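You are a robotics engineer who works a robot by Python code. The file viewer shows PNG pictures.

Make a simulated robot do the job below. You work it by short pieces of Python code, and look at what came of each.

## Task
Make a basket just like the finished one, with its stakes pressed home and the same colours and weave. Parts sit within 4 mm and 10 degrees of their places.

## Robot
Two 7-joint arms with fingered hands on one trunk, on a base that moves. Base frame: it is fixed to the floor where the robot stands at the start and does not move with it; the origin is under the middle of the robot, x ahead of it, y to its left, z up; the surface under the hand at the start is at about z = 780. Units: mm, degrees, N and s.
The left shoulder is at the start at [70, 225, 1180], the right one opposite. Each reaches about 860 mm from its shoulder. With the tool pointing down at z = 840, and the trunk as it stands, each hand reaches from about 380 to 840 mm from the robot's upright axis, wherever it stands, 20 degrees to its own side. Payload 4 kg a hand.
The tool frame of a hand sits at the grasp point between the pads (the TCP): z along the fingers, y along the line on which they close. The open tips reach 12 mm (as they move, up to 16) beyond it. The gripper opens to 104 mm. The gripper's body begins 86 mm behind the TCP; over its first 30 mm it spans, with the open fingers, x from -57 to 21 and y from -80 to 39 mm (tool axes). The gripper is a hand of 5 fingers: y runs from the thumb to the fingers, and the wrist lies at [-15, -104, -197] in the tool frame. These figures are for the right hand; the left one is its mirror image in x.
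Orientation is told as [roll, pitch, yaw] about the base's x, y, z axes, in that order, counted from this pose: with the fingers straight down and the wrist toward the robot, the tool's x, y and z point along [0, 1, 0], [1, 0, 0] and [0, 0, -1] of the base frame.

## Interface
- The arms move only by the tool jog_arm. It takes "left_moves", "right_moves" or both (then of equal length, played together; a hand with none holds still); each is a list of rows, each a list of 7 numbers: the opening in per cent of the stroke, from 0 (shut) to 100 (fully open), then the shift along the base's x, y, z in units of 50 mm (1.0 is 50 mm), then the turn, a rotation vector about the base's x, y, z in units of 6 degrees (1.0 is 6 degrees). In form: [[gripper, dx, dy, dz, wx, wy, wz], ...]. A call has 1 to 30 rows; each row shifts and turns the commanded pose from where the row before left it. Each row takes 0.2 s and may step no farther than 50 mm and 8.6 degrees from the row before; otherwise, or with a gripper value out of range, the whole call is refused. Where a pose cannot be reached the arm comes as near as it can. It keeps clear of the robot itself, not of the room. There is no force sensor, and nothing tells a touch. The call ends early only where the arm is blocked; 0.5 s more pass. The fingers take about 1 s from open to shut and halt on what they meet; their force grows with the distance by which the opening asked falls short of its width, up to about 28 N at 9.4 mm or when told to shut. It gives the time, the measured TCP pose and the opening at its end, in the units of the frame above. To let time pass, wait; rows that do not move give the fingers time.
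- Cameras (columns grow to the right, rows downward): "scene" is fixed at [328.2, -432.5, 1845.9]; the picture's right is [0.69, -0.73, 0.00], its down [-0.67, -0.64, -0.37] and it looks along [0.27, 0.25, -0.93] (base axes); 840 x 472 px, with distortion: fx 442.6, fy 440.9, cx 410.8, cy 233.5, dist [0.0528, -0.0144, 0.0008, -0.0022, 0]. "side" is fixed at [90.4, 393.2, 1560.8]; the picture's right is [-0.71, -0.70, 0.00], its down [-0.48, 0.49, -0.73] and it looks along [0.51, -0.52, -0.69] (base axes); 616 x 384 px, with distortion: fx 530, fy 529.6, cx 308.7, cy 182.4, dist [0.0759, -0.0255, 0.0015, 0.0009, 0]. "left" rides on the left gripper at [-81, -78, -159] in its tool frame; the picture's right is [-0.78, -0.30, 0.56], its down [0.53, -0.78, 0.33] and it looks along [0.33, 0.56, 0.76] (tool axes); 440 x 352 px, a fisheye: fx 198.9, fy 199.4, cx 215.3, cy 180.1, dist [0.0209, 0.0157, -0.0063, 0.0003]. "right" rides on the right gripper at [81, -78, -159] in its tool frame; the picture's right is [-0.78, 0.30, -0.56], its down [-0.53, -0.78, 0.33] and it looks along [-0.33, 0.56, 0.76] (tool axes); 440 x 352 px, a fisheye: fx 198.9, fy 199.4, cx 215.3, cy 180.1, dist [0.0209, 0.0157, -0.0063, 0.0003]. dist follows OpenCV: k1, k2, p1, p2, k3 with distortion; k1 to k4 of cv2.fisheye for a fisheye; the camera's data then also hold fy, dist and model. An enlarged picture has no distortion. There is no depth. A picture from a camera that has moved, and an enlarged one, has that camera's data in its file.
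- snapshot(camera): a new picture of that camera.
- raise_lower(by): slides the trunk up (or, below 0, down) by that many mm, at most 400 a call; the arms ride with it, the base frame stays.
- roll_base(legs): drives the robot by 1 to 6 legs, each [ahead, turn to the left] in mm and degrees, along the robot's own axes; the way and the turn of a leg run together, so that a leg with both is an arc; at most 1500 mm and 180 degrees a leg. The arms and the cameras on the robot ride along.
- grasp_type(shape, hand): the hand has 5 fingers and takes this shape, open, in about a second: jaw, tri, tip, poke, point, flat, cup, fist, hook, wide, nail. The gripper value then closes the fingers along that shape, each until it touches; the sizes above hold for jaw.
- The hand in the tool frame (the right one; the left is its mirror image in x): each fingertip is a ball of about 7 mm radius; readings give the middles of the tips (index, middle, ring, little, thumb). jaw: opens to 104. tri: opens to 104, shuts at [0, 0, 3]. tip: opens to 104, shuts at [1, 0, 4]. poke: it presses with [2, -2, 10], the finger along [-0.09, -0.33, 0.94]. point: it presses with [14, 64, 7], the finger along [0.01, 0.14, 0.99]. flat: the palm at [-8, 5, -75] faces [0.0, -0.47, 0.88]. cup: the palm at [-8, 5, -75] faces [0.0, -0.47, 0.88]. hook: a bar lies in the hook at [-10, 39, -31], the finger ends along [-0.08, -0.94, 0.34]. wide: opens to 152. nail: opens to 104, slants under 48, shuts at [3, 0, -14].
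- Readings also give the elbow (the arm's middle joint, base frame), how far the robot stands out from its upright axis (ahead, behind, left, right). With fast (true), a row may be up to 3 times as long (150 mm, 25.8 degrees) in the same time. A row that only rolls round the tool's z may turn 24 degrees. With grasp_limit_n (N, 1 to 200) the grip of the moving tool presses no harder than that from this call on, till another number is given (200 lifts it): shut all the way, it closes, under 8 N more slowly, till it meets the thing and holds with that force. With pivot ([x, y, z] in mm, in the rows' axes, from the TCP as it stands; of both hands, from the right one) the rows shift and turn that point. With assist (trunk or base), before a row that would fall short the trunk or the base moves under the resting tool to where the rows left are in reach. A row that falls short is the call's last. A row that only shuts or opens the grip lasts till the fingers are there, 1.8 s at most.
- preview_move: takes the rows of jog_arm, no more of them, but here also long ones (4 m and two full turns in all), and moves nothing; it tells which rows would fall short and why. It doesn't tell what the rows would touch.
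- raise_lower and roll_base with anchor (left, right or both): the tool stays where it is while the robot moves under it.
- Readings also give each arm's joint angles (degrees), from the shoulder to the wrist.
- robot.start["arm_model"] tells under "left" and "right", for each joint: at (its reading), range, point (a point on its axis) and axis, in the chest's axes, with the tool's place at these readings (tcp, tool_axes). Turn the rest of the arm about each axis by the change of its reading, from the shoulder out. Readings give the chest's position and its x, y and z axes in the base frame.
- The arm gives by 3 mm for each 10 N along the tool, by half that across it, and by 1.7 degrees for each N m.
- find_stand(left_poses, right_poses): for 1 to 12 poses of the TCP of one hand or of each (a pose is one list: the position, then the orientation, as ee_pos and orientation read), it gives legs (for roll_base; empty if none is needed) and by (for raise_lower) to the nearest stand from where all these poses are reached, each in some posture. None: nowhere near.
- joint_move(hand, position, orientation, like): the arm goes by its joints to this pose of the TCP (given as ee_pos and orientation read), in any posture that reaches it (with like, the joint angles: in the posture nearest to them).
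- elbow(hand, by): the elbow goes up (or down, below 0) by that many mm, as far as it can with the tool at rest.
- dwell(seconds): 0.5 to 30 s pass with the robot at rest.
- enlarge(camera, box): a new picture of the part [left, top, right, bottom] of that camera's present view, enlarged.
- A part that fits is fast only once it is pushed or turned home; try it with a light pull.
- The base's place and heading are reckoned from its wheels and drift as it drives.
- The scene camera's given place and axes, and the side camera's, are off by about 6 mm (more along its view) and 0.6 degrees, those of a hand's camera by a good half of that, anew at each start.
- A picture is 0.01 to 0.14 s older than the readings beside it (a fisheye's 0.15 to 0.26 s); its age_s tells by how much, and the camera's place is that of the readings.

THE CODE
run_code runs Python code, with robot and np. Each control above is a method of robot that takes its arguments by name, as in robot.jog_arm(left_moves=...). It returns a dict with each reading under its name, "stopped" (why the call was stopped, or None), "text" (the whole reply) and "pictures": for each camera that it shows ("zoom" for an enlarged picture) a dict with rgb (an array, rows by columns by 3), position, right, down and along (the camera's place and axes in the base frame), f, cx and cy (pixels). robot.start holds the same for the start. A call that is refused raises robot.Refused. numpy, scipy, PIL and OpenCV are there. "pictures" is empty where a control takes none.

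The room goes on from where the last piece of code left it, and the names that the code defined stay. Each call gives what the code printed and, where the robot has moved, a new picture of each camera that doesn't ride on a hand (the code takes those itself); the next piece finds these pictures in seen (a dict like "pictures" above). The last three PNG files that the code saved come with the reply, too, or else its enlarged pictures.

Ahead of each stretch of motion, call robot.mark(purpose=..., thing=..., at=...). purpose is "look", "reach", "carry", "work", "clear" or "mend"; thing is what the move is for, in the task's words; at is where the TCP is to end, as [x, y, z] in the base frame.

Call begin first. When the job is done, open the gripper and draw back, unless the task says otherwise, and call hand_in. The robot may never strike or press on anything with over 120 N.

Request:
begin()

```text
The code runs in /workdir/runs/start0.
time: 0.0
left_ee_pos: [581.9, 84.5, 1055.6]
left_orientation: [-0.1, 0.0, 0.0]
left_width: 103.8
left_shape: jaw
left_fingertips: [[-5.9, 57.9, 2.8], [11.1, 59.5, 4.2], [27.8, 60.3, -0.6], [42.8, 57.0, -19.2], [-0.3, -58.8, 1.9]]
left_joint angles: [58.3, 9.8, -32.4, 102.6, 21.2, -114.6, 37.5]
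left_elbow: [357.9, 271.4, 1023.1]
right_ee_pos: [462.4, -400.3, 1069.3]
right_orientation: [0.0, 0.1, 0.1]
right_width: 103.6
right_shape: jaw
right_fingertips: [[6.6, 58.1, 2.1], [-11.3, 59.5, 4.0], [-28.2, 58.7, 0.1], [-42.8, 56.7, -19.2], [0.2, -59.4, 1.2]]
right_joint angles: [9.8, 105.9, -3.1, 120.0, 87.2, -56.1, 34.4]
right_elbow: [74.3, -541.3, 1274.3]
trunk travel left (down, up): [-675.0, 265.0]
robot x, y, heading: [0.1, -1.3, -0.0]
stands out: [657.0, 270.0, 338.0, 618.0]
chest position: [-0.0, 1.5, 1180.1]
chest axes: [[1.0, 0.0, -0.0002], [0.0, 1.0, 0.0001], [0.0002, -0.0001, 1.0]]
at 0 s; pictures: scene, side
```

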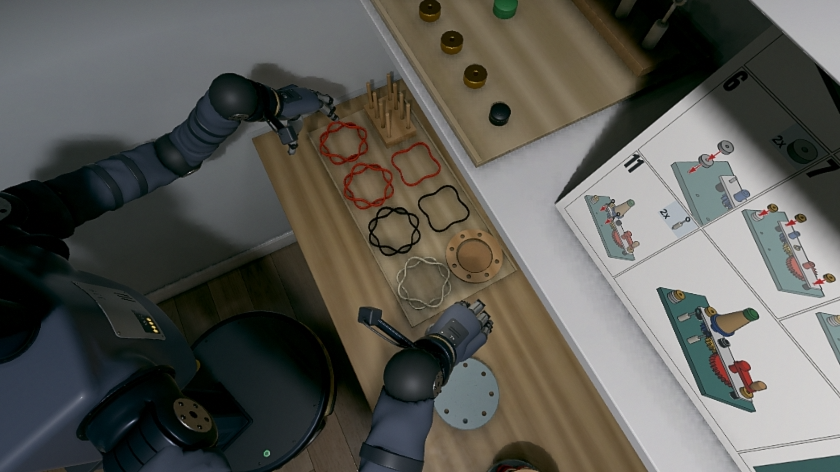

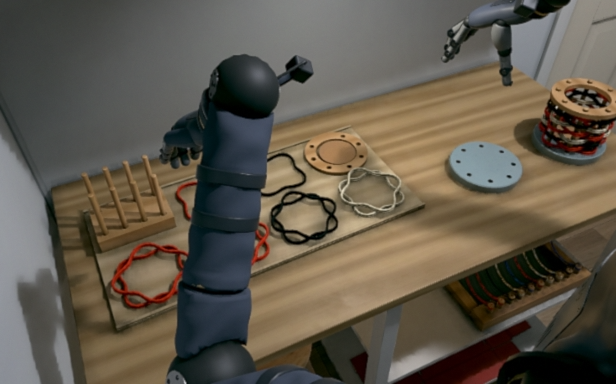

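```python
print(robot.start.keys())
print(robot.start['text'])
from PIL import Image
def save(p,name,scale=1):
    im=Image.fromarray(np.asarray(p['rgb']).astype('uint8'))
    if scale!=1: im=im.resize((int(im.width*scale),int(im.height*scale)),Image.LANCZOS)
    im.save(name)
r=robot.enlarge(camera='side',box=[516,65,616,175])
print({k:(v if k!='rgb' else v.shape) for k,v in r['pictures']['zoom'].items()})
save(r['pictures']['zoom'],'a.png')
r=robot.enlarge(camera='scene',box=[300,60,460,200])
save(r['pictures']['zoom'],'b.png')
r=robot.enlarge(camera='scene',box=[350,170,530,330])
save(r['pictures']['zoom'],'c.png')
print(robot.start['arm_model'])
```

```text
dict_keys(['stopped', 'text', 'time', 'left_ee_pos', 'left_orientation', 'left_width', 'left_shape', 'left_fingertips', 'left_joint angles', 'left_elbow', 'right_ee_pos', 'right_orientation', 'right_width', 'right_shape', 'right_fingertips', 'right_joint angles', 'right_elbow', 'trunk travel left (down, up)', 'robot x, y, heading', 'stands out', 'chest position', 'chest axes', 'pictures', 'arm_model'])
time: 0.0
left_ee_pos: [581.9, 84.5, 1055.6]
left_orientation: [-0.1, 0.0, 0.0]
left_width: 103.8
left_shape: jaw
left_fingertips: [[-5.9, 57.9, 2.8], [11.1, 59.5, 4.2], [27.8, 60.3, -0.6], [42.8, 57.0, -19.2], [-0.3, -58.8, 1.9]]
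left_joint angles: [58.3, 9.8, -32.4, 102.6, 21.2, -114.6, 37.5]
left_elbow: [357.9, 271.4, 1023.1]
right_ee_pos: [462.4, -400.3, 1069.3]
right_orientation: [0.0, 0.1, 0.1]
right_width: 103.6
right_shape: jaw
right_fingertips: [[6.6, 58.1, 2.1], [-11.3, 59.5, 4.0], [-28.2, 58.7, 0.1], [-42.8, 56.7, -19.2], [0.2, -59.4, 1.2]]
right_joint angles: [9.8, 105.9, -3.1, 120.0, 87.2, -56.1, 34.4]
right_elbow: [74.3, -541.3, 1274.3]
trunk travel left (down, up): [-675.0, 265.0]
robot x, y, heading: [0.1, -1.3, -0.0]
stands out: [657.0, 270.0, 338.0, 618.0]
chest position: [-0.0, 1.5, 1180.1]
chest axes: [[1.0, 0.0, -0.0002], [0.0, 1.0, 0.0001], [0.0002, -0.0001, 1.0]]
{'position': array([  90.4,  393.2, 1560.8]), 'right': array([-0.7111, -0.7031,  0.    ]), 'down': array([-0.4819,  0.4873, -0.7282]), 'along': array([ 0.512 , -0.5178, -0.6853]), 'f': 1879.1, 'cx': -522.2, 'cy': 411.3, 'age_s': 0.027, 'rgb': (385, 616, 3)}
{'left': {'at': [58.31, 9.83, -32.44, 102.63, 21.23, -114.65, 37.49], 'range': [[-66.0, 170.0], [-23.0, 147.0], [-147.0, 147.0], [2.0, 144.0], [-164.0, 164.0], [-115.0, 115.0], [-172.0, 172.0]], 'point': [[69.8, 155.2, 0.1], [69.8, 225.2, 0.0], [152.8, 242.1, -51.2], [356.9, 270.9, -157.3], [407.8, 217.1, -88.4], [476.4, 100.5, 73.3], [509.5, 100.5, 29.4]], 'axis': [[0.0, -1.0, 0.0001], [0.5252, 0.0001, 0.851], [-0.8385, -0.1707, 0.5175], [-0.1591, -0.8316, -0.532], [-0.3252, 0.553, -0.7671], [-0.4859, -0.7936, -0.3661], [-0.6018, 0.0, 0.7987]], 'slides': [False, False, False, False, False, False, False], 'tcp': [580.8, 85.5, -123.9], 'tool_axes': [[-0.0002, 1.0, -0.0001], [1.0, 0.0002, -0.0001], [-0.0001, -0.0001, -1.0]]}, 'right': {'at': [9.84, 105.94, -3.1, 120.02, 87.22, -56.15, 34.36], 'range': [[-66.0, 170.0], [-23.0, 147.0], [-147.0, 147.0], [2.0, 144.0],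 [-164.0, 164.0], [-115.0, 115.0], [-172.0, 172.0]], 'point': [[69.8, -154.8, 0.1], [69.8, -224.8, 0.1], [65.2, -320.0, 26.9], [74.2, -542.4, 91.8], [170.9, -512.8, 94.5], [357.0, -414.1, 87.8], [390.2, -414.1, 43.9]], 'axis': [[0.0, -1.0, 0.0001], [-0.9853, 0.0, -0.1711], [-0.047, -0.9615, 0.2706], [-0.1109, 0.2743, 0.9552], [0.8831, 0.4682, -0.0319], [0.45, -0.8257, 0.3401], [0.6023, -0.0005, -0.7983]], 'slides': [False, False, False, False, False, False, False], 'tcp': [461.6, -399.2, -109.4], 'tool_axes': [[0.0006, 1.0, -0.0002], [1.0, -0.0006, 0.0005], [0.0005, -0.0002, -1.0]]}}
at 0 s; pictures: a.png, b.png, c.png
```

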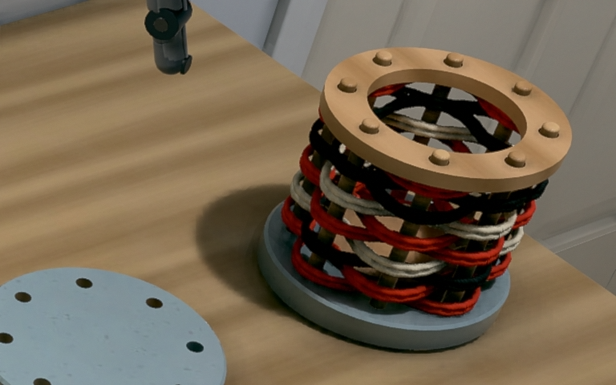

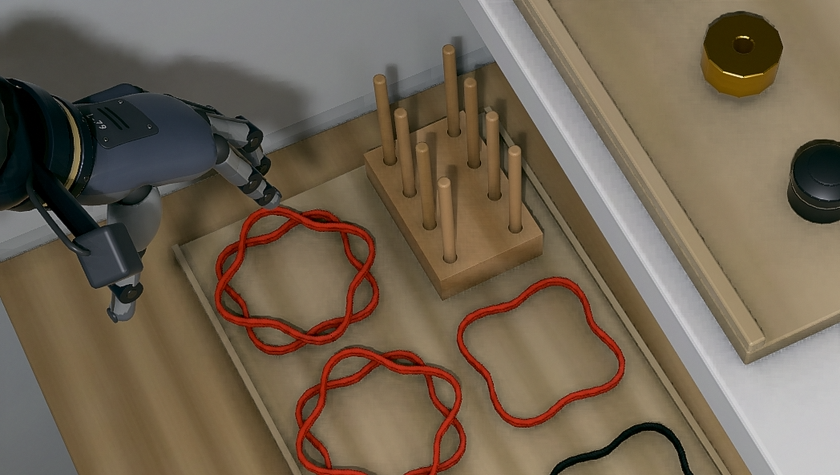

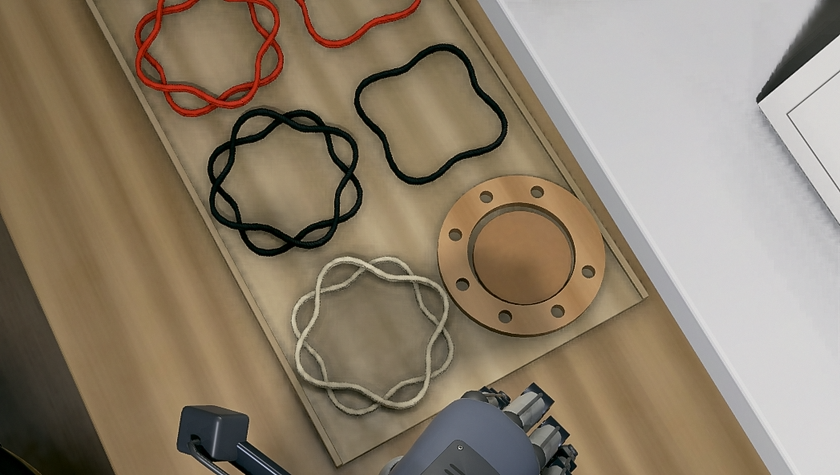

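```python
r=robot.enlarge(camera='side',box=[530,85,616,160])
save(r['pictures']['zoom'],'a.png',2)
r=robot.enlarge(camera='scene',box=[460,402,580,472])
save(r['pictures']['zoom'],'b.png')
r=robot.snapshot(camera='right')
print({k:(v if k!='rgb' else v.shape) for k,v in r['pictures']['right'].items()})
save(r['pictures']['right'],'c.png',2)
```

```text
{'position': array([ 383.4, -318.7, 1228.4]), 'right': array([ 0.2961, -0.7755,  0.5577]), 'down': array([-0.7764, -0.5354, -0.3325]), 'along': array([ 0.5564, -0.3346, -0.7606]), 'f': 198.9, 'cx': 215.3, 'cy': 180.1, 'fy': 199.4, 'dist': array([ 0.0209,  0.0157, -0.0063,  0.0003]), 'model': 'fisheye', 'age_s': 0.181, 'rgb': (352, 440, 3)}
at 0 s; pictures: a.png, b.png, c.png
```

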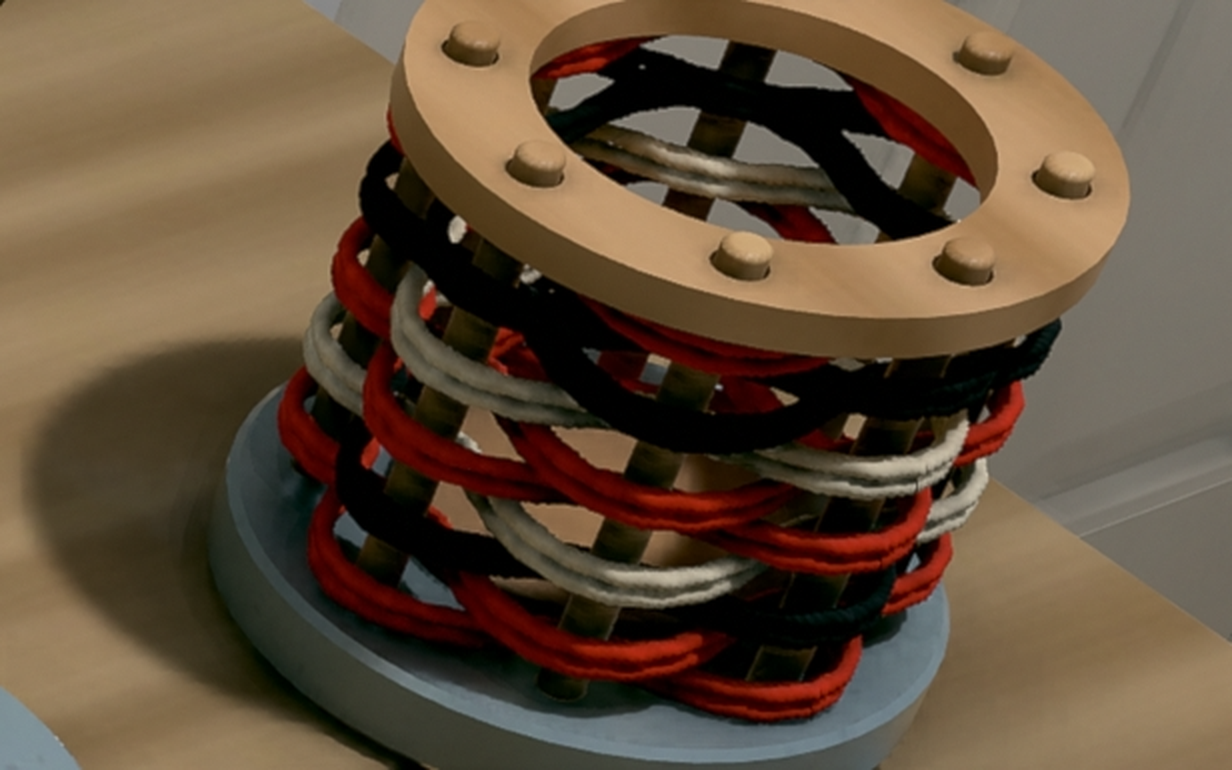

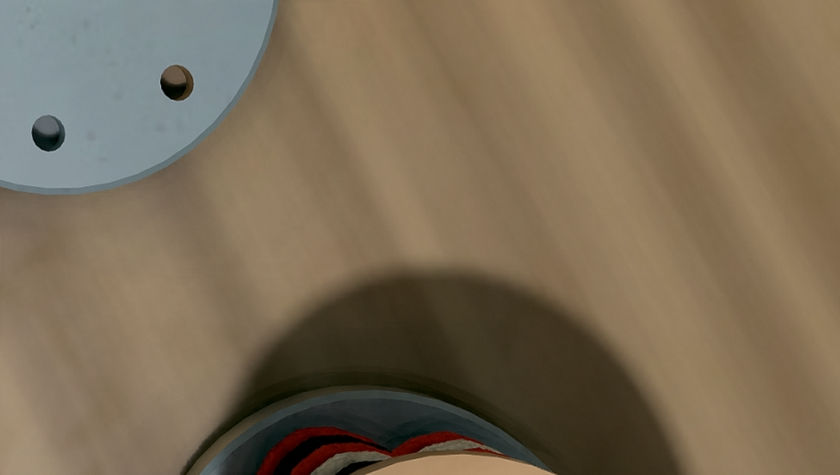

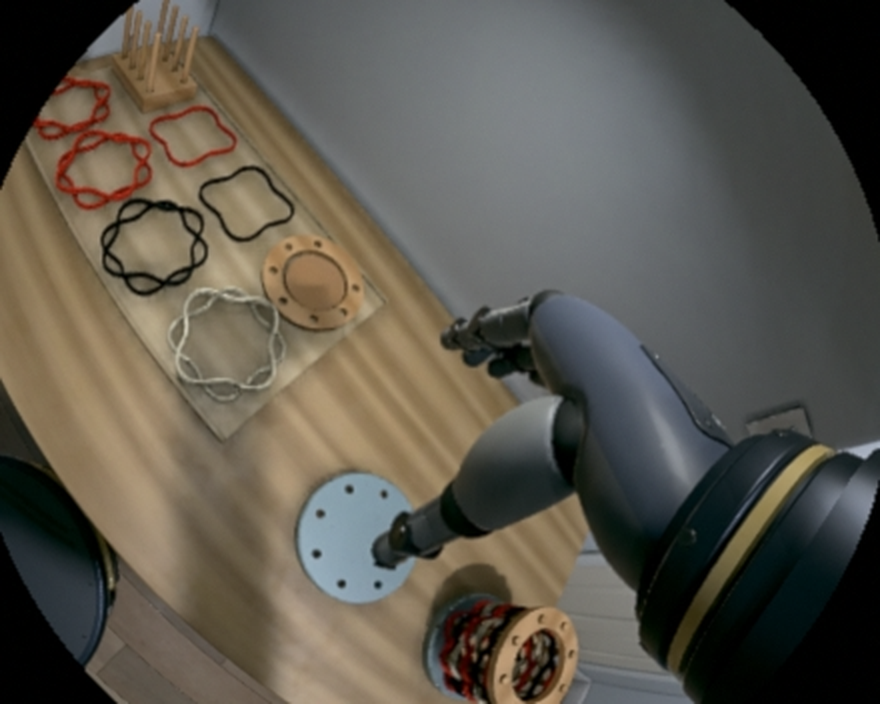

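```python
import cv2, pickle
from scipy.spatial.transform import Rotation as Rot
from scipy.optimize import least_squares
np.set_printoptions(precision=2,suppress=True,linewidth=160)
def camR(p): return np.array([p['right'],p['down'],p['along']],float)
def proj(p,X):
    X=np.atleast_2d(np.asarray(X,float)); c=(X-p['position'])@camR(p).T
    if p.get('model')=='fisheye':
        r=np.hypot(c[:,0],c[:,1]); th=np.arctan2(r,c[:,2]); k=p['dist']
        td=th*(1+k[0]*th**2+k[1]*th**4+k[2]*th**6+k[3]*th**8); x=c[:,0]/r*td; y=c[:,1]/r*td
    else:
        x=c[:,0]/c[:,2]; y=c[:,1]/c[:,2]
        if 'dist' in p:
            k1,k2,p1,p2,k3=p['dist']; r2=x*x+y*y; f=1+k1*r2+k2*r2**2+k3*r2**3
            x,y=x*f+2*p1*x*y+p2*(r2+2*x*x), y*f+p1*(r2+2*y*y)+2*p2*x*y
    return np.stack([p['f']*x+p['cx'],p.get('fy',p['f'])*y+p['cy']],1)
def ray(p,uv):
    uv=np.atleast_2d(np.asarray(uv,float))
    K=np.array([[p['f'],0,p['cx']],[0,p.get('fy',p['f']),p['cy']],[0,0,1]])
    if p.get('model')=='fisheye':
        n=cv2.fisheye.undistortPoints(uv[None],K,np.asarray(p['dist'],float))[0]
    elif 'dist' in p:
        n=cv2.undistortPoints(uv[:,None],K,np.asarray(p['dist'],float))[:,0]
    else:
        n=(uv-[p['cx'],p['cy']])/[p['f'],p.get('fy',p['f'])]
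    d=np.c_[n,np.ones(len(n))]@camR(p); return d/np.linalg.norm(d,axis=1)[:,None]
def bp(p,uv,z):
    d=ray(p,uv); t=(z-p['position'][2])/d[:,2]; return p['position']+d*t[:,None]
def tri(obs):
    A=np.zeros((3,3)); b=np.zeros(3)
    for p,uv in obs:
        d=ray(p,uv)[0]; M=np.eye(3)-np.outer(d,d); A+=M; b+=M@p['position']
    X=np.linalg.solve(A,b)
    return X,[float(np.linalg.norm(np.cross(X-p['position'],ray(p,uv)[0]))) for p,uv in obs]
def zoom(cam,box): return robot.enlarge(camera=cam,box=[int(round(b)) for b in box])['pictures']['zoom']
S0=robot.start['pictures']['scene']; D0=robot.start['pictures']['side']
print(bp(S0,[[467,393],[474,256],[424,284],[394,231],[368,186],[343,143],[416,164],[443,208],[392,120]],790))
print(bp(D0,[[485,165],[335,152],[371,191],[304,217],[148,275],[570,140]],790))
Z={}
Z['base_s']=zoom('scene',[400,354,540,433]); save(Z['base_s'],'a.png')
Z['base_d']=zoom('side',[434,133,537,197]); save(Z['base_d'],'b.png')
Z['rim_d']=zoom('side',[298,130,418,222]); save(Z['rim_d'],'c.png',2)
```

```text
[[ 439.1  -500.44  790.  ]
 [ 696.05 -302.24  790.  ]
 [ 556.28 -260.57  790.  ]
 [ 606.19 -108.94  790.  ]
 [ 651.56   32.46  790.  ]
 [ 698.21  178.66  790.  ]
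 [ 789.4   -14.17  790.  ]
 [ 741.52 -156.56  790.  ]
 [ 847.03  133.77  790.  ]]
[[ 432.19 -498.94  790.  ]
 [ 694.56 -302.3   790.  ]
 [ 555.61 -261.88  790.  ]
 [ 602.45 -111.39  790.  ]
 [ 700.64  182.3   790.  ]
 [ 342.94 -708.06  790.  ]]
at 0 s; pictures: a.png, b.png, c.png
```

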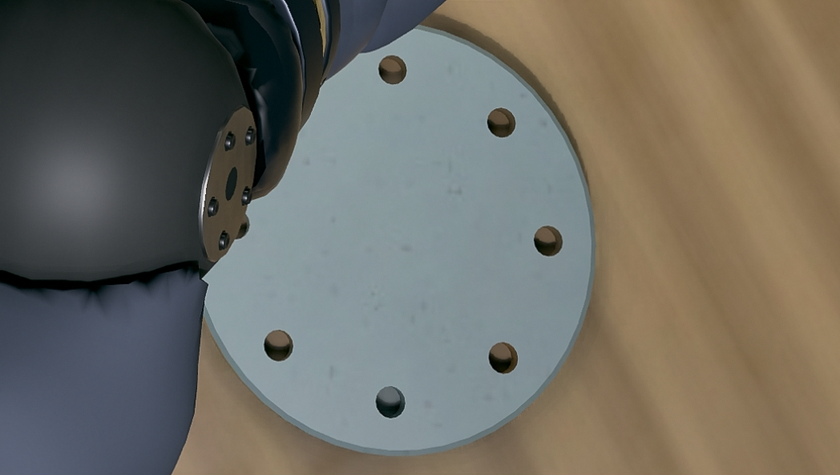

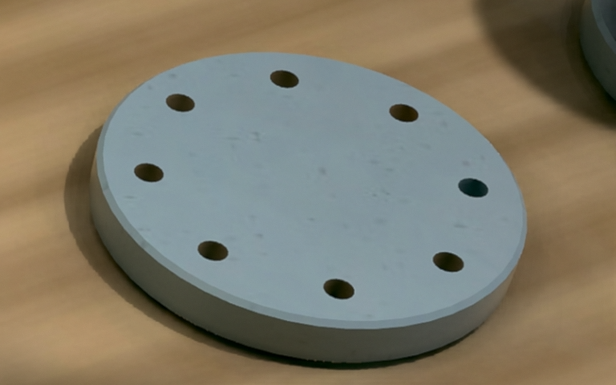

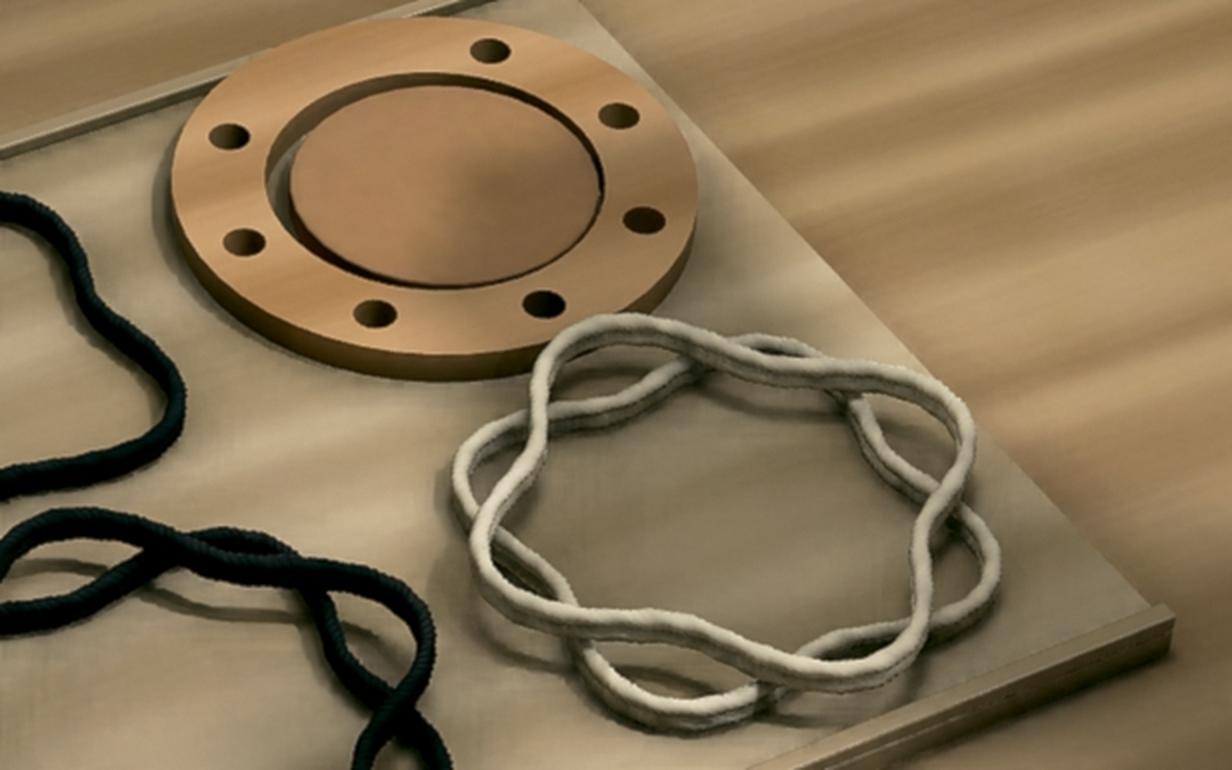

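```python
Z['rim_s']=zoom('scene',[404,217,544,296]); save(Z['rim_s'],'a.png',2)
Z['mod_r']=zoom('right',[205,280,295,352]); save(Z['mod_r'],'b.png',2)
Z['rim_r']=zoom('right',[120,112,194,171]); save(Z['rim_r'],'c.png',2)
```

```text
at 0 s; pictures: a.png, b.png, c.png
```

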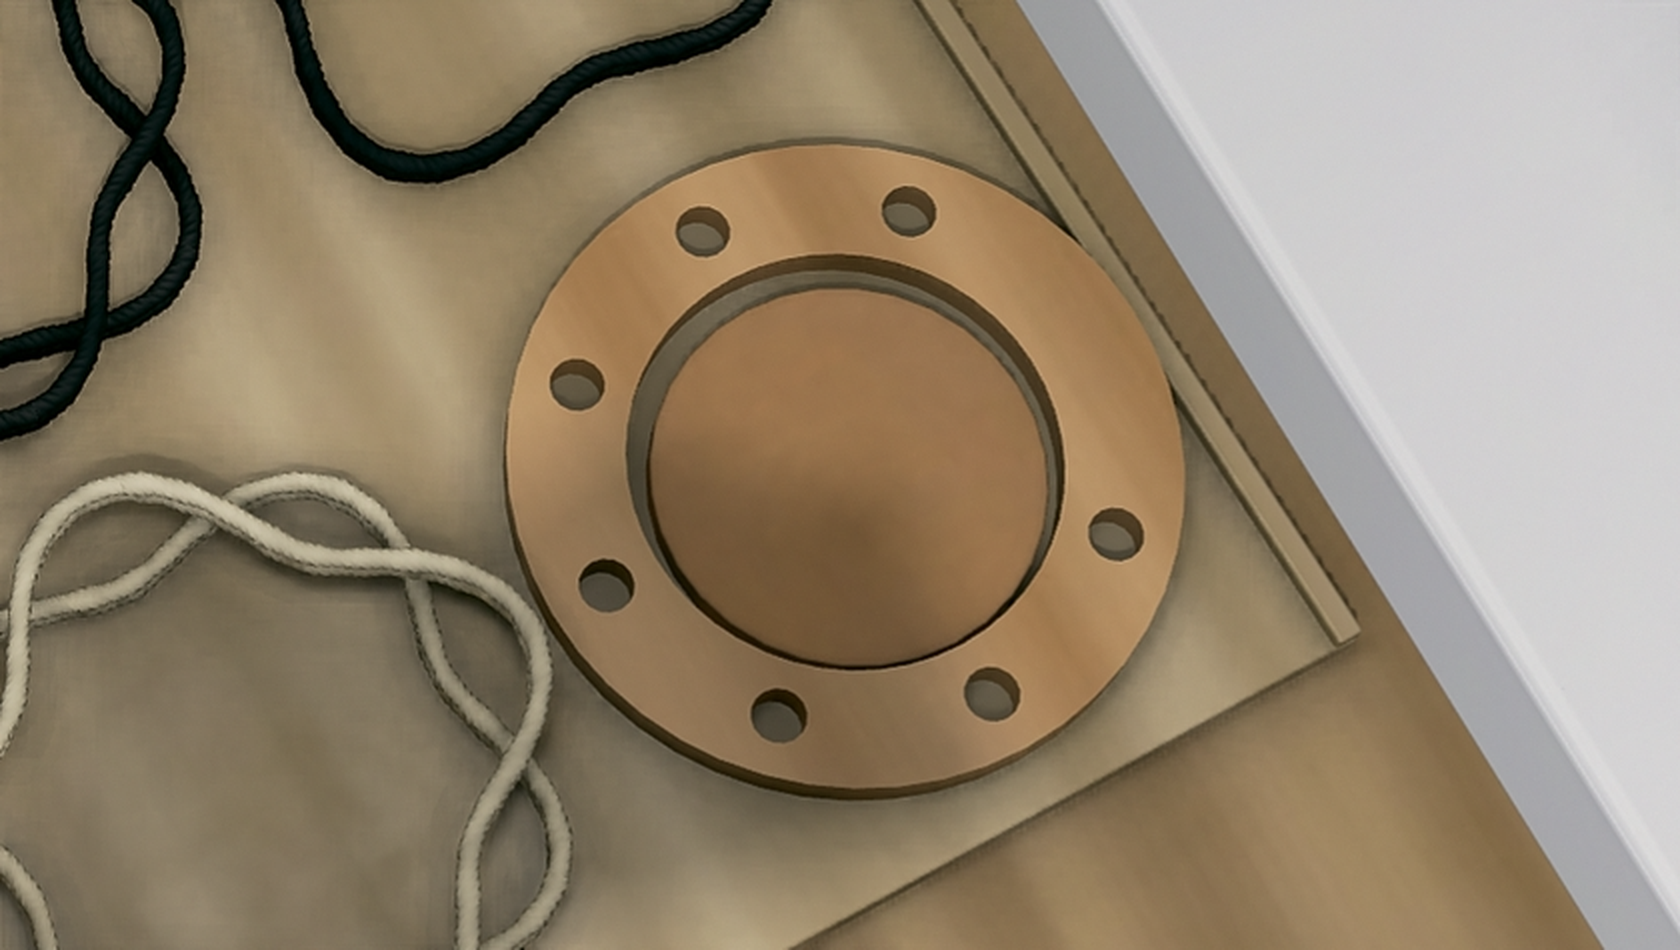

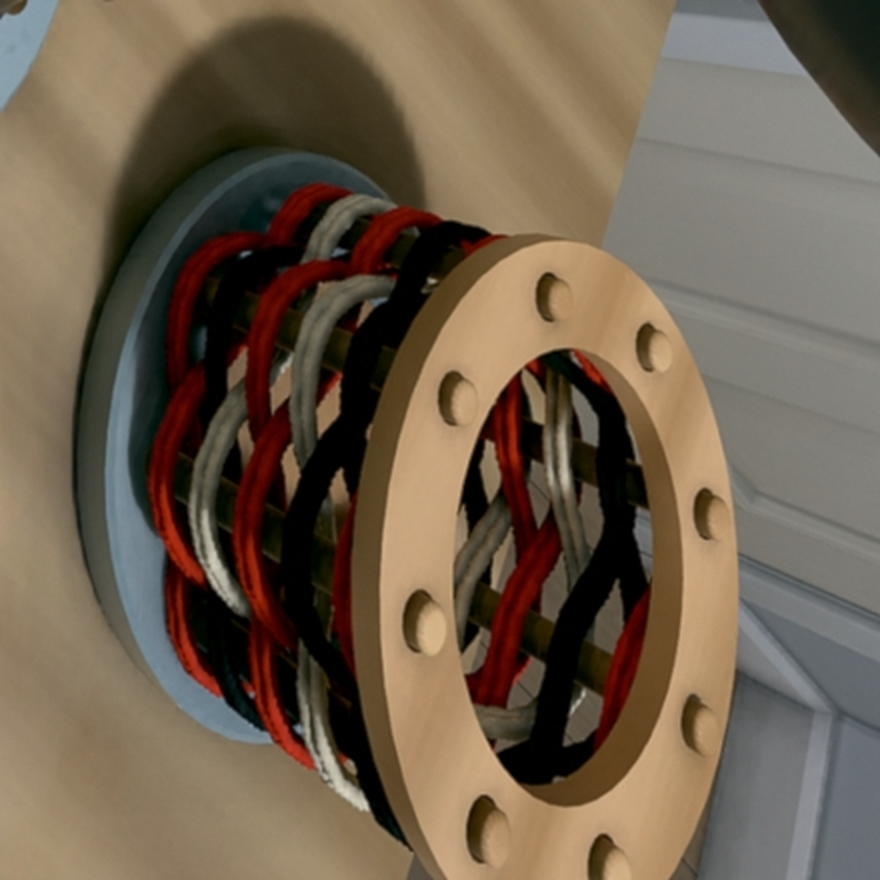

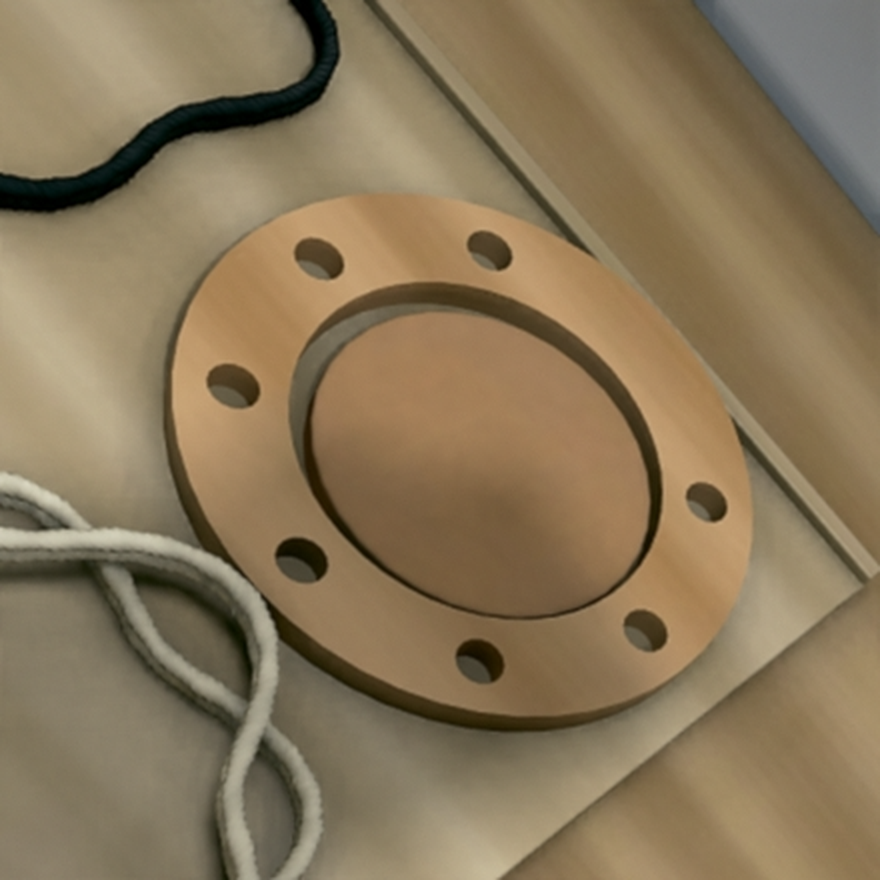

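```python
Z['modtop_d']=zoom('side',[540,72,616,120]); save(Z['modtop_d'],'a.png',2)
Z['modtop_r']=zoom('right',[238,300,292,352]); save(Z['modtop_r'],'b.png',2)
r=robot.snapshot(camera='left'); L0=r['pictures']['left']; save(L0,'c.png',2)
R0=robot.snapshot(camera='right')['pictures']['right']
hs=[[392,69],[501,122],[548,241],[503,357],[390,402],[278,345]]
hd=[[149,172],[180,102],[284,78],[404,112],[473,187],[448,261],[339,288],[213,250]]
print(bp(Z['base_s'],hs,798)); print(bp(Z['base_d'],hd,798))
rs=np.array([[703,231],[908,211],[1116,534],[991,693],[778,715],[606,585],[577,384]])/2
print(bp(Z['rim_s'],rs,794))
print(bp(Z['mod_r'],np.array([[295,470],[240,370],[325,415],[340,490]])/2,802))
print(bp(Z['mod_r'],np.array([[553,296],[457,398],[424,622],[487,832],[608,858],[700,725],[712,514],[653,347]])/2,910))
```

```text
[[ 480.65 -458.29  798.  ]
 [ 494.33 -500.46  798.  ]
 [ 474.1  -540.11  798.  ]
 [ 432.23 -553.66  798.  ]
 [ 392.54 -533.77  798.  ]
 [ 378.92 -491.64  798.  ]]
[[ 475.44 -459.31  798.  ]
 [ 489.34 -501.25  798.  ]
 [ 469.38 -540.72  798.  ]
 [ 427.17 -554.6   798.  ]
 [ 387.74 -534.44  798.  ]
 [ 374.06 -492.52  798.  ]
 [ 393.99 -453.26  798.  ]
 [ 435.98 -439.37  798.  ]]
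[[ 714.89 -246.72  794.  ]
 [ 748.4  -275.38  794.  ]
 [ 723.02 -353.45  794.  ]
 [ 678.77 -356.65  794.  ]
 [ 645.07 -327.96  794.  ]
 [ 641.67 -283.89  794.  ]
 [ 670.6  -250.21  794.  ]]
[[ 339.69 -719.13  802.  ]
 [ 359.71 -688.39  802.  ]
 [ 355.82 -728.11  802.  ]
 [ 338.33 -740.02  802.  ]]
[[ 405.92 -703.39  910.  ]
 [ 375.44 -669.78  910.  ]
 [ 330.39 -667.77  910.  ]
 [ 296.86 -697.58  910.  ]
 [ 296.77 -742.59  910.  ]
 [ 325.41 -777.47  910.  ]
 [ 370.41 -779.55  910.  ]
 [ 403.75 -748.86  910.  ]]
at 0 s; pictures: a.png, b.png, c.png
```

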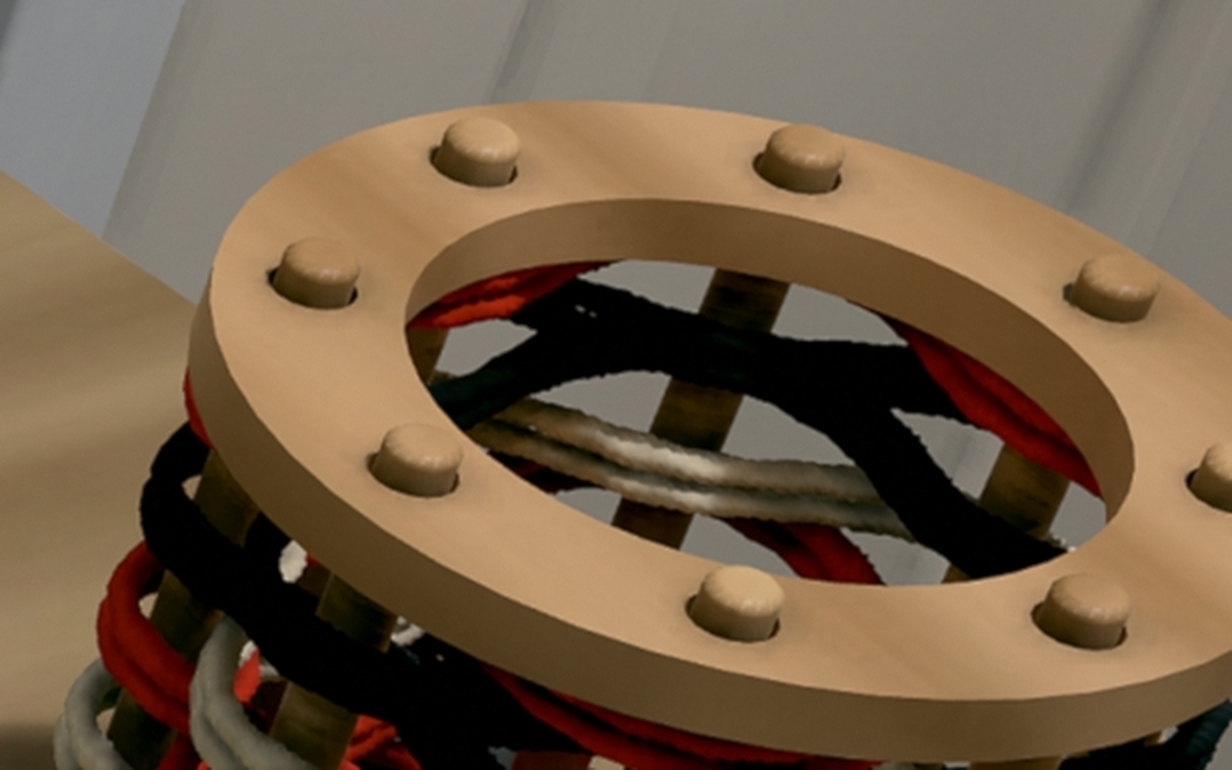

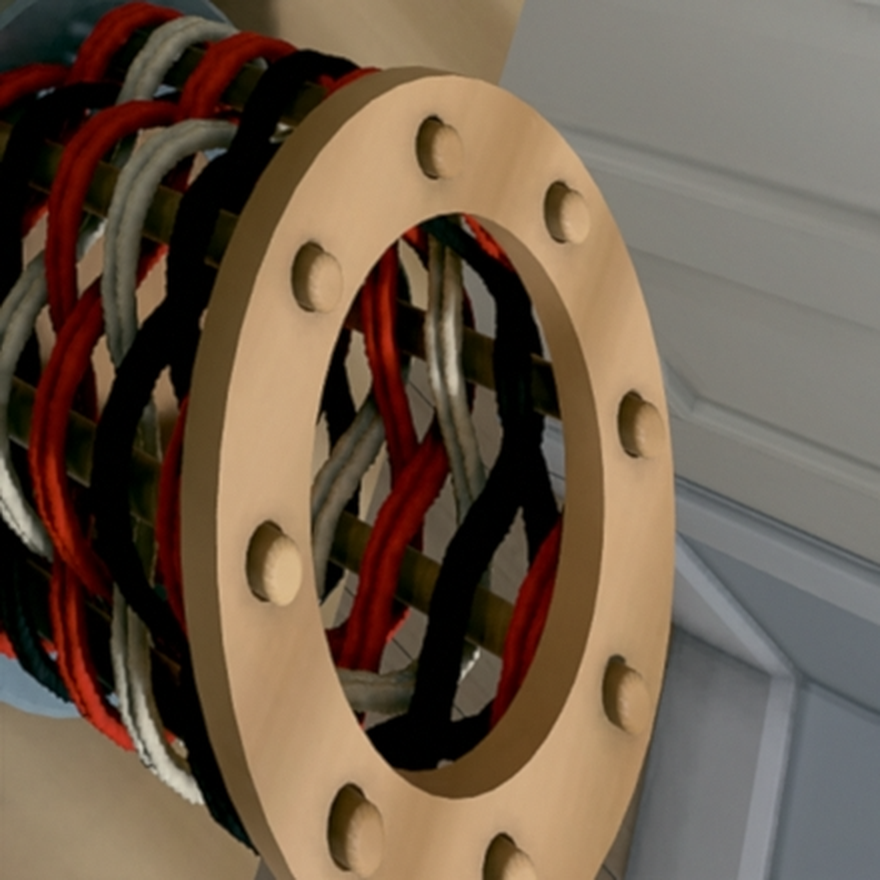

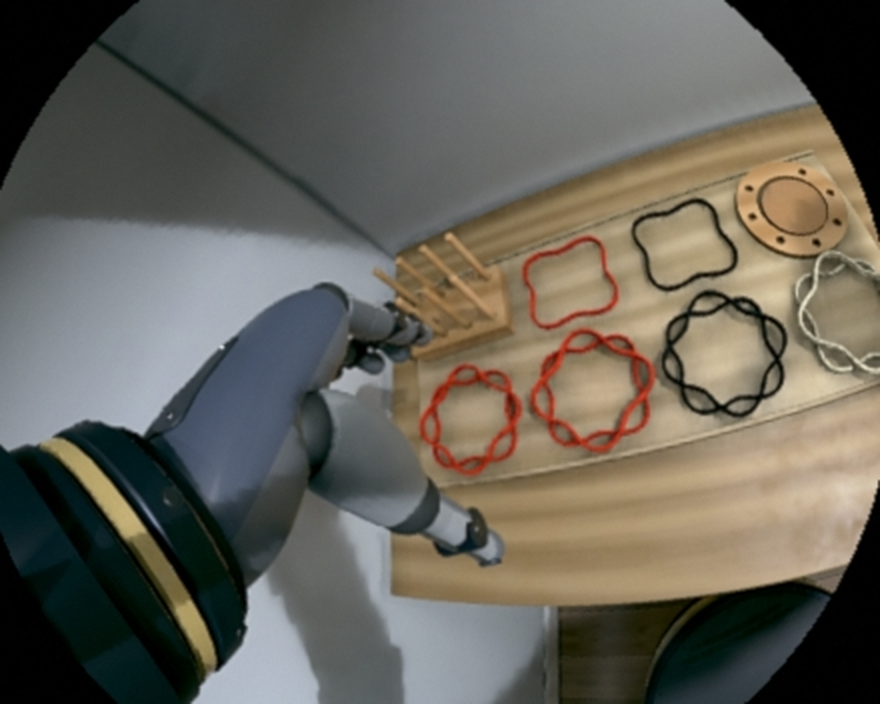

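```python
Z['st_s']=zoom('scene',[322,68,462,147]); save(Z['st_s'],'a.png',2)
Z['st_d']=zoom('side',[50,150,220,256]); save(Z['st_d'],'b.png',2)
Z['st_l']=zoom('left',[183,110,263,184]); save(Z['st_l'],'c.png',2)
for k in Z: print(k,Z[k]['f'],Z[k]['rgb'].shape)
```

```text
base_s 2672.0 (475, 840, 3)
base_d 3203.4 (385, 616, 3)
rim_d 2217.1 (385, 616, 3)
rim_s 2652.9 (475, 840, 3)
mod_r 663.1 (440, 440, 3)
rim_r 1022.9 (440, 440, 3)
modtop_d 4282.5 (385, 616, 3)
modtop_r 846.6 (440, 440, 3)
st_s 2665.8 (475, 840, 3)
st_d 1931.2 (385, 616, 3)
st_l 1036.5 (440, 440, 3)
at 0 s; pictures: a.png, b.png, c.png
```

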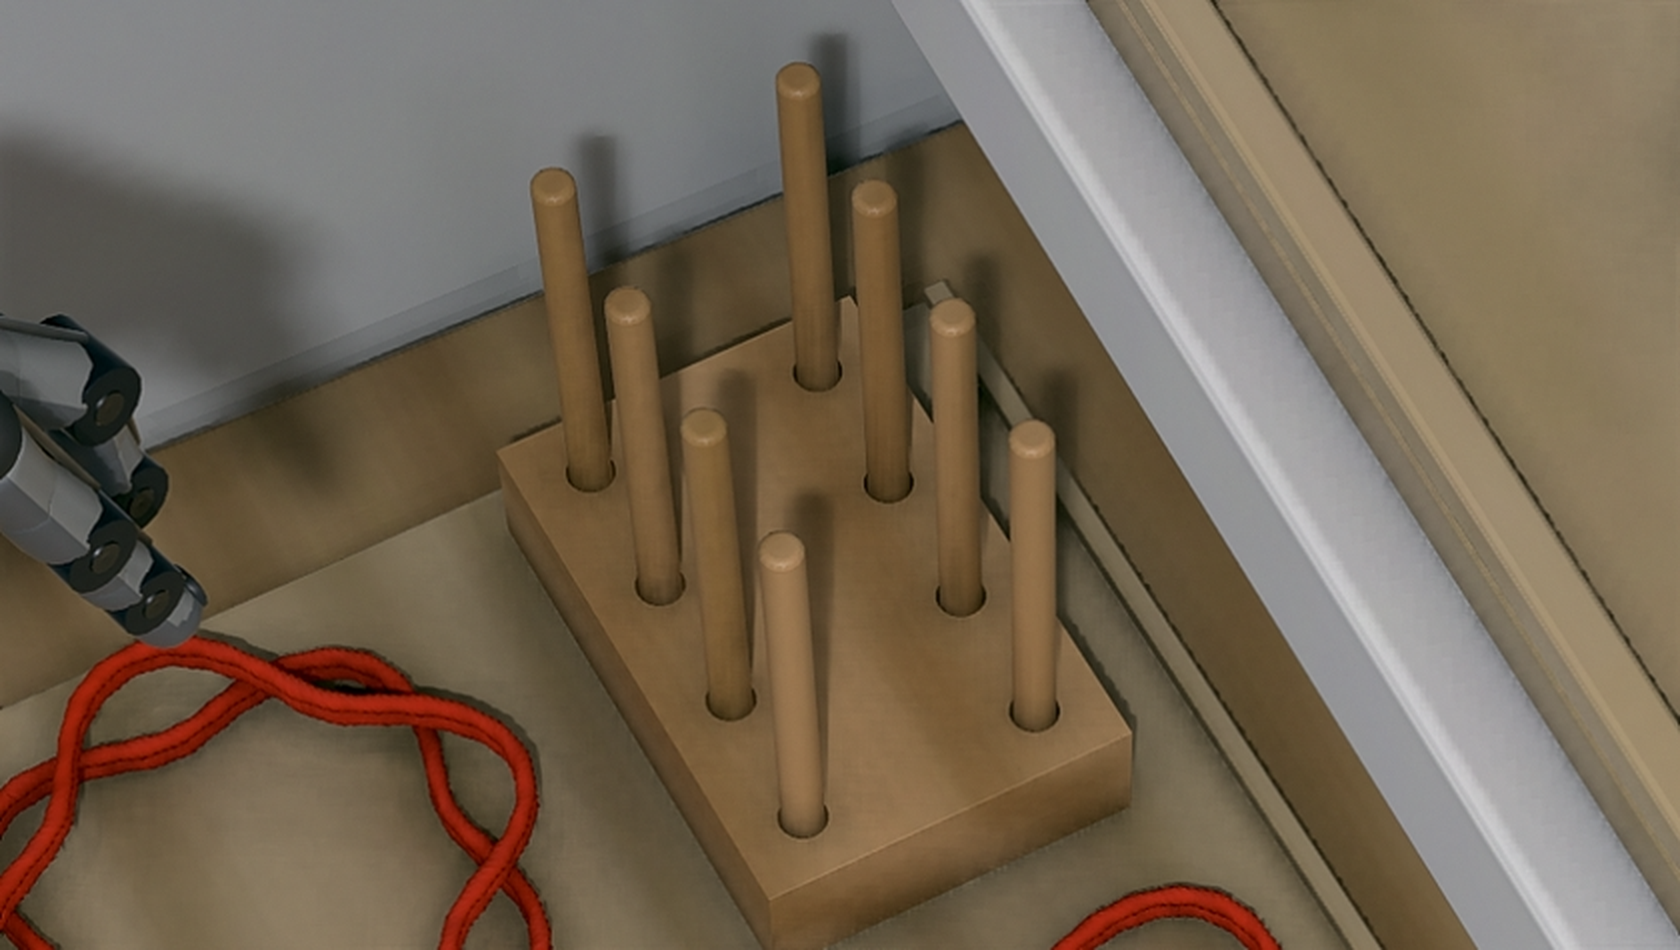

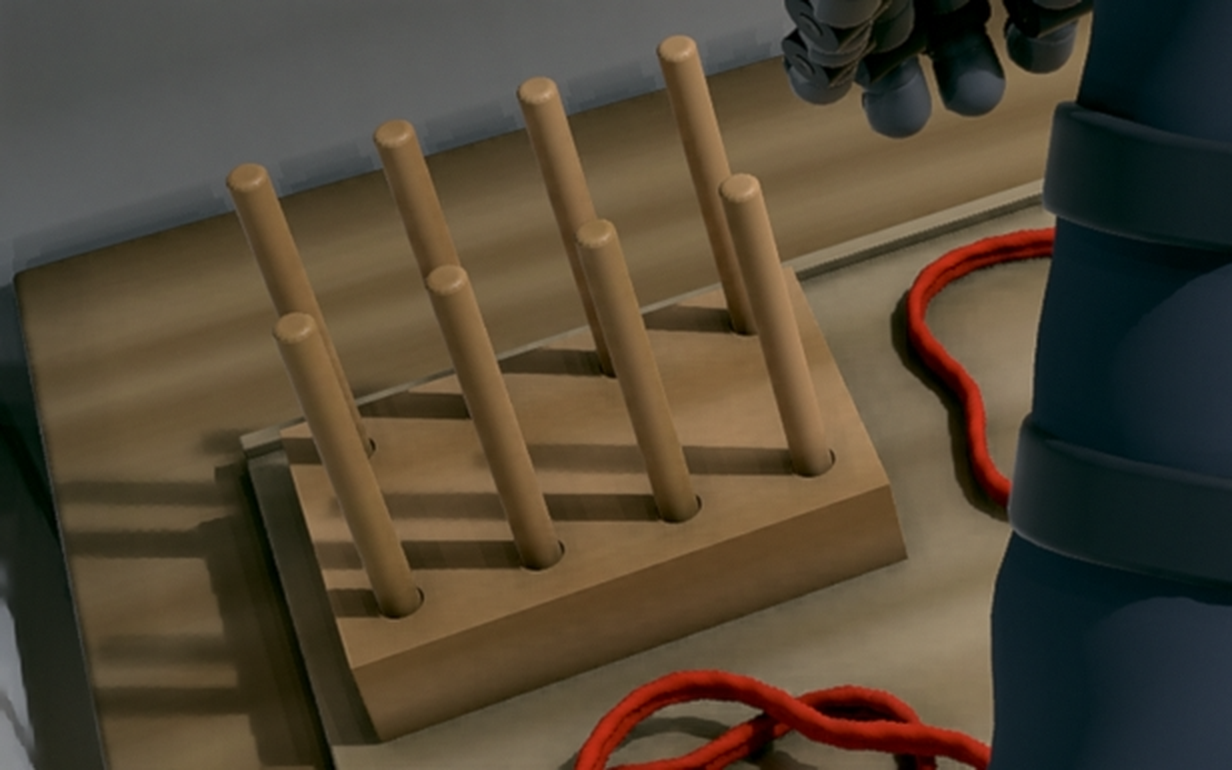

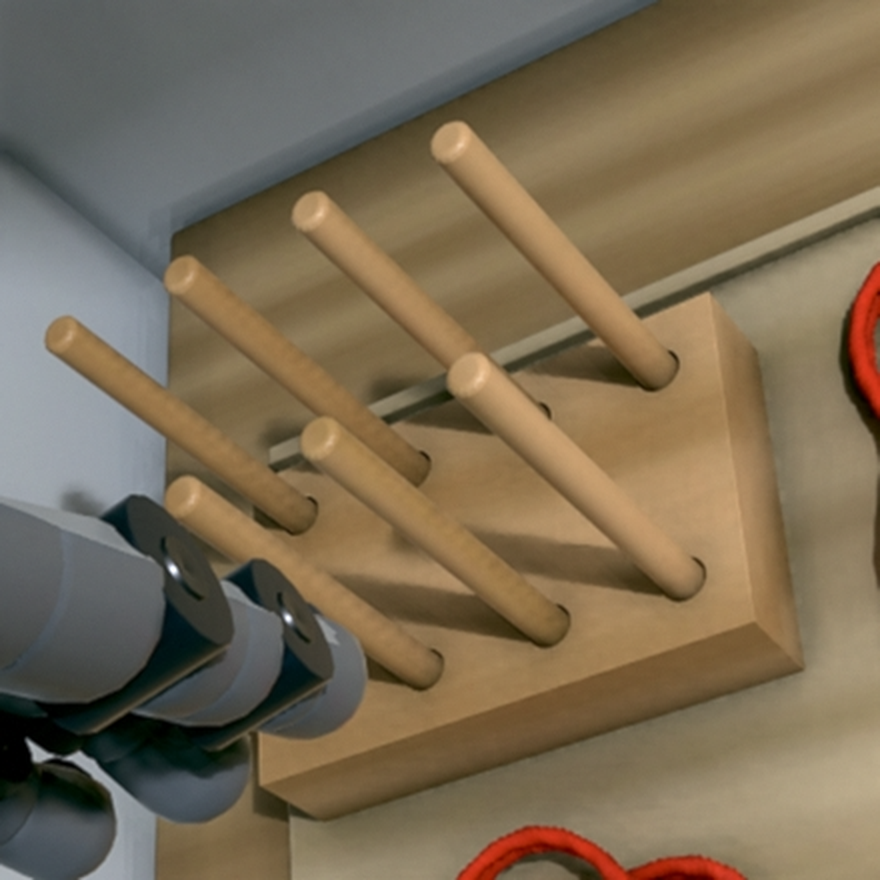

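```python
Z['base_r']=zoom('right',[141,232,215,306]); save(Z['base_r'],'a.png',2)
Z['rim_l']=zoom('left',[360,68,434,142]); save(Z['rim_l'],'b.png',2)
Z['st_r']=zoom('right',[45,0,119,64]); save(Z['st_r'],'c.png',2)
```

```text
at 0 s; pictures: a.png, b.png, c.png
```

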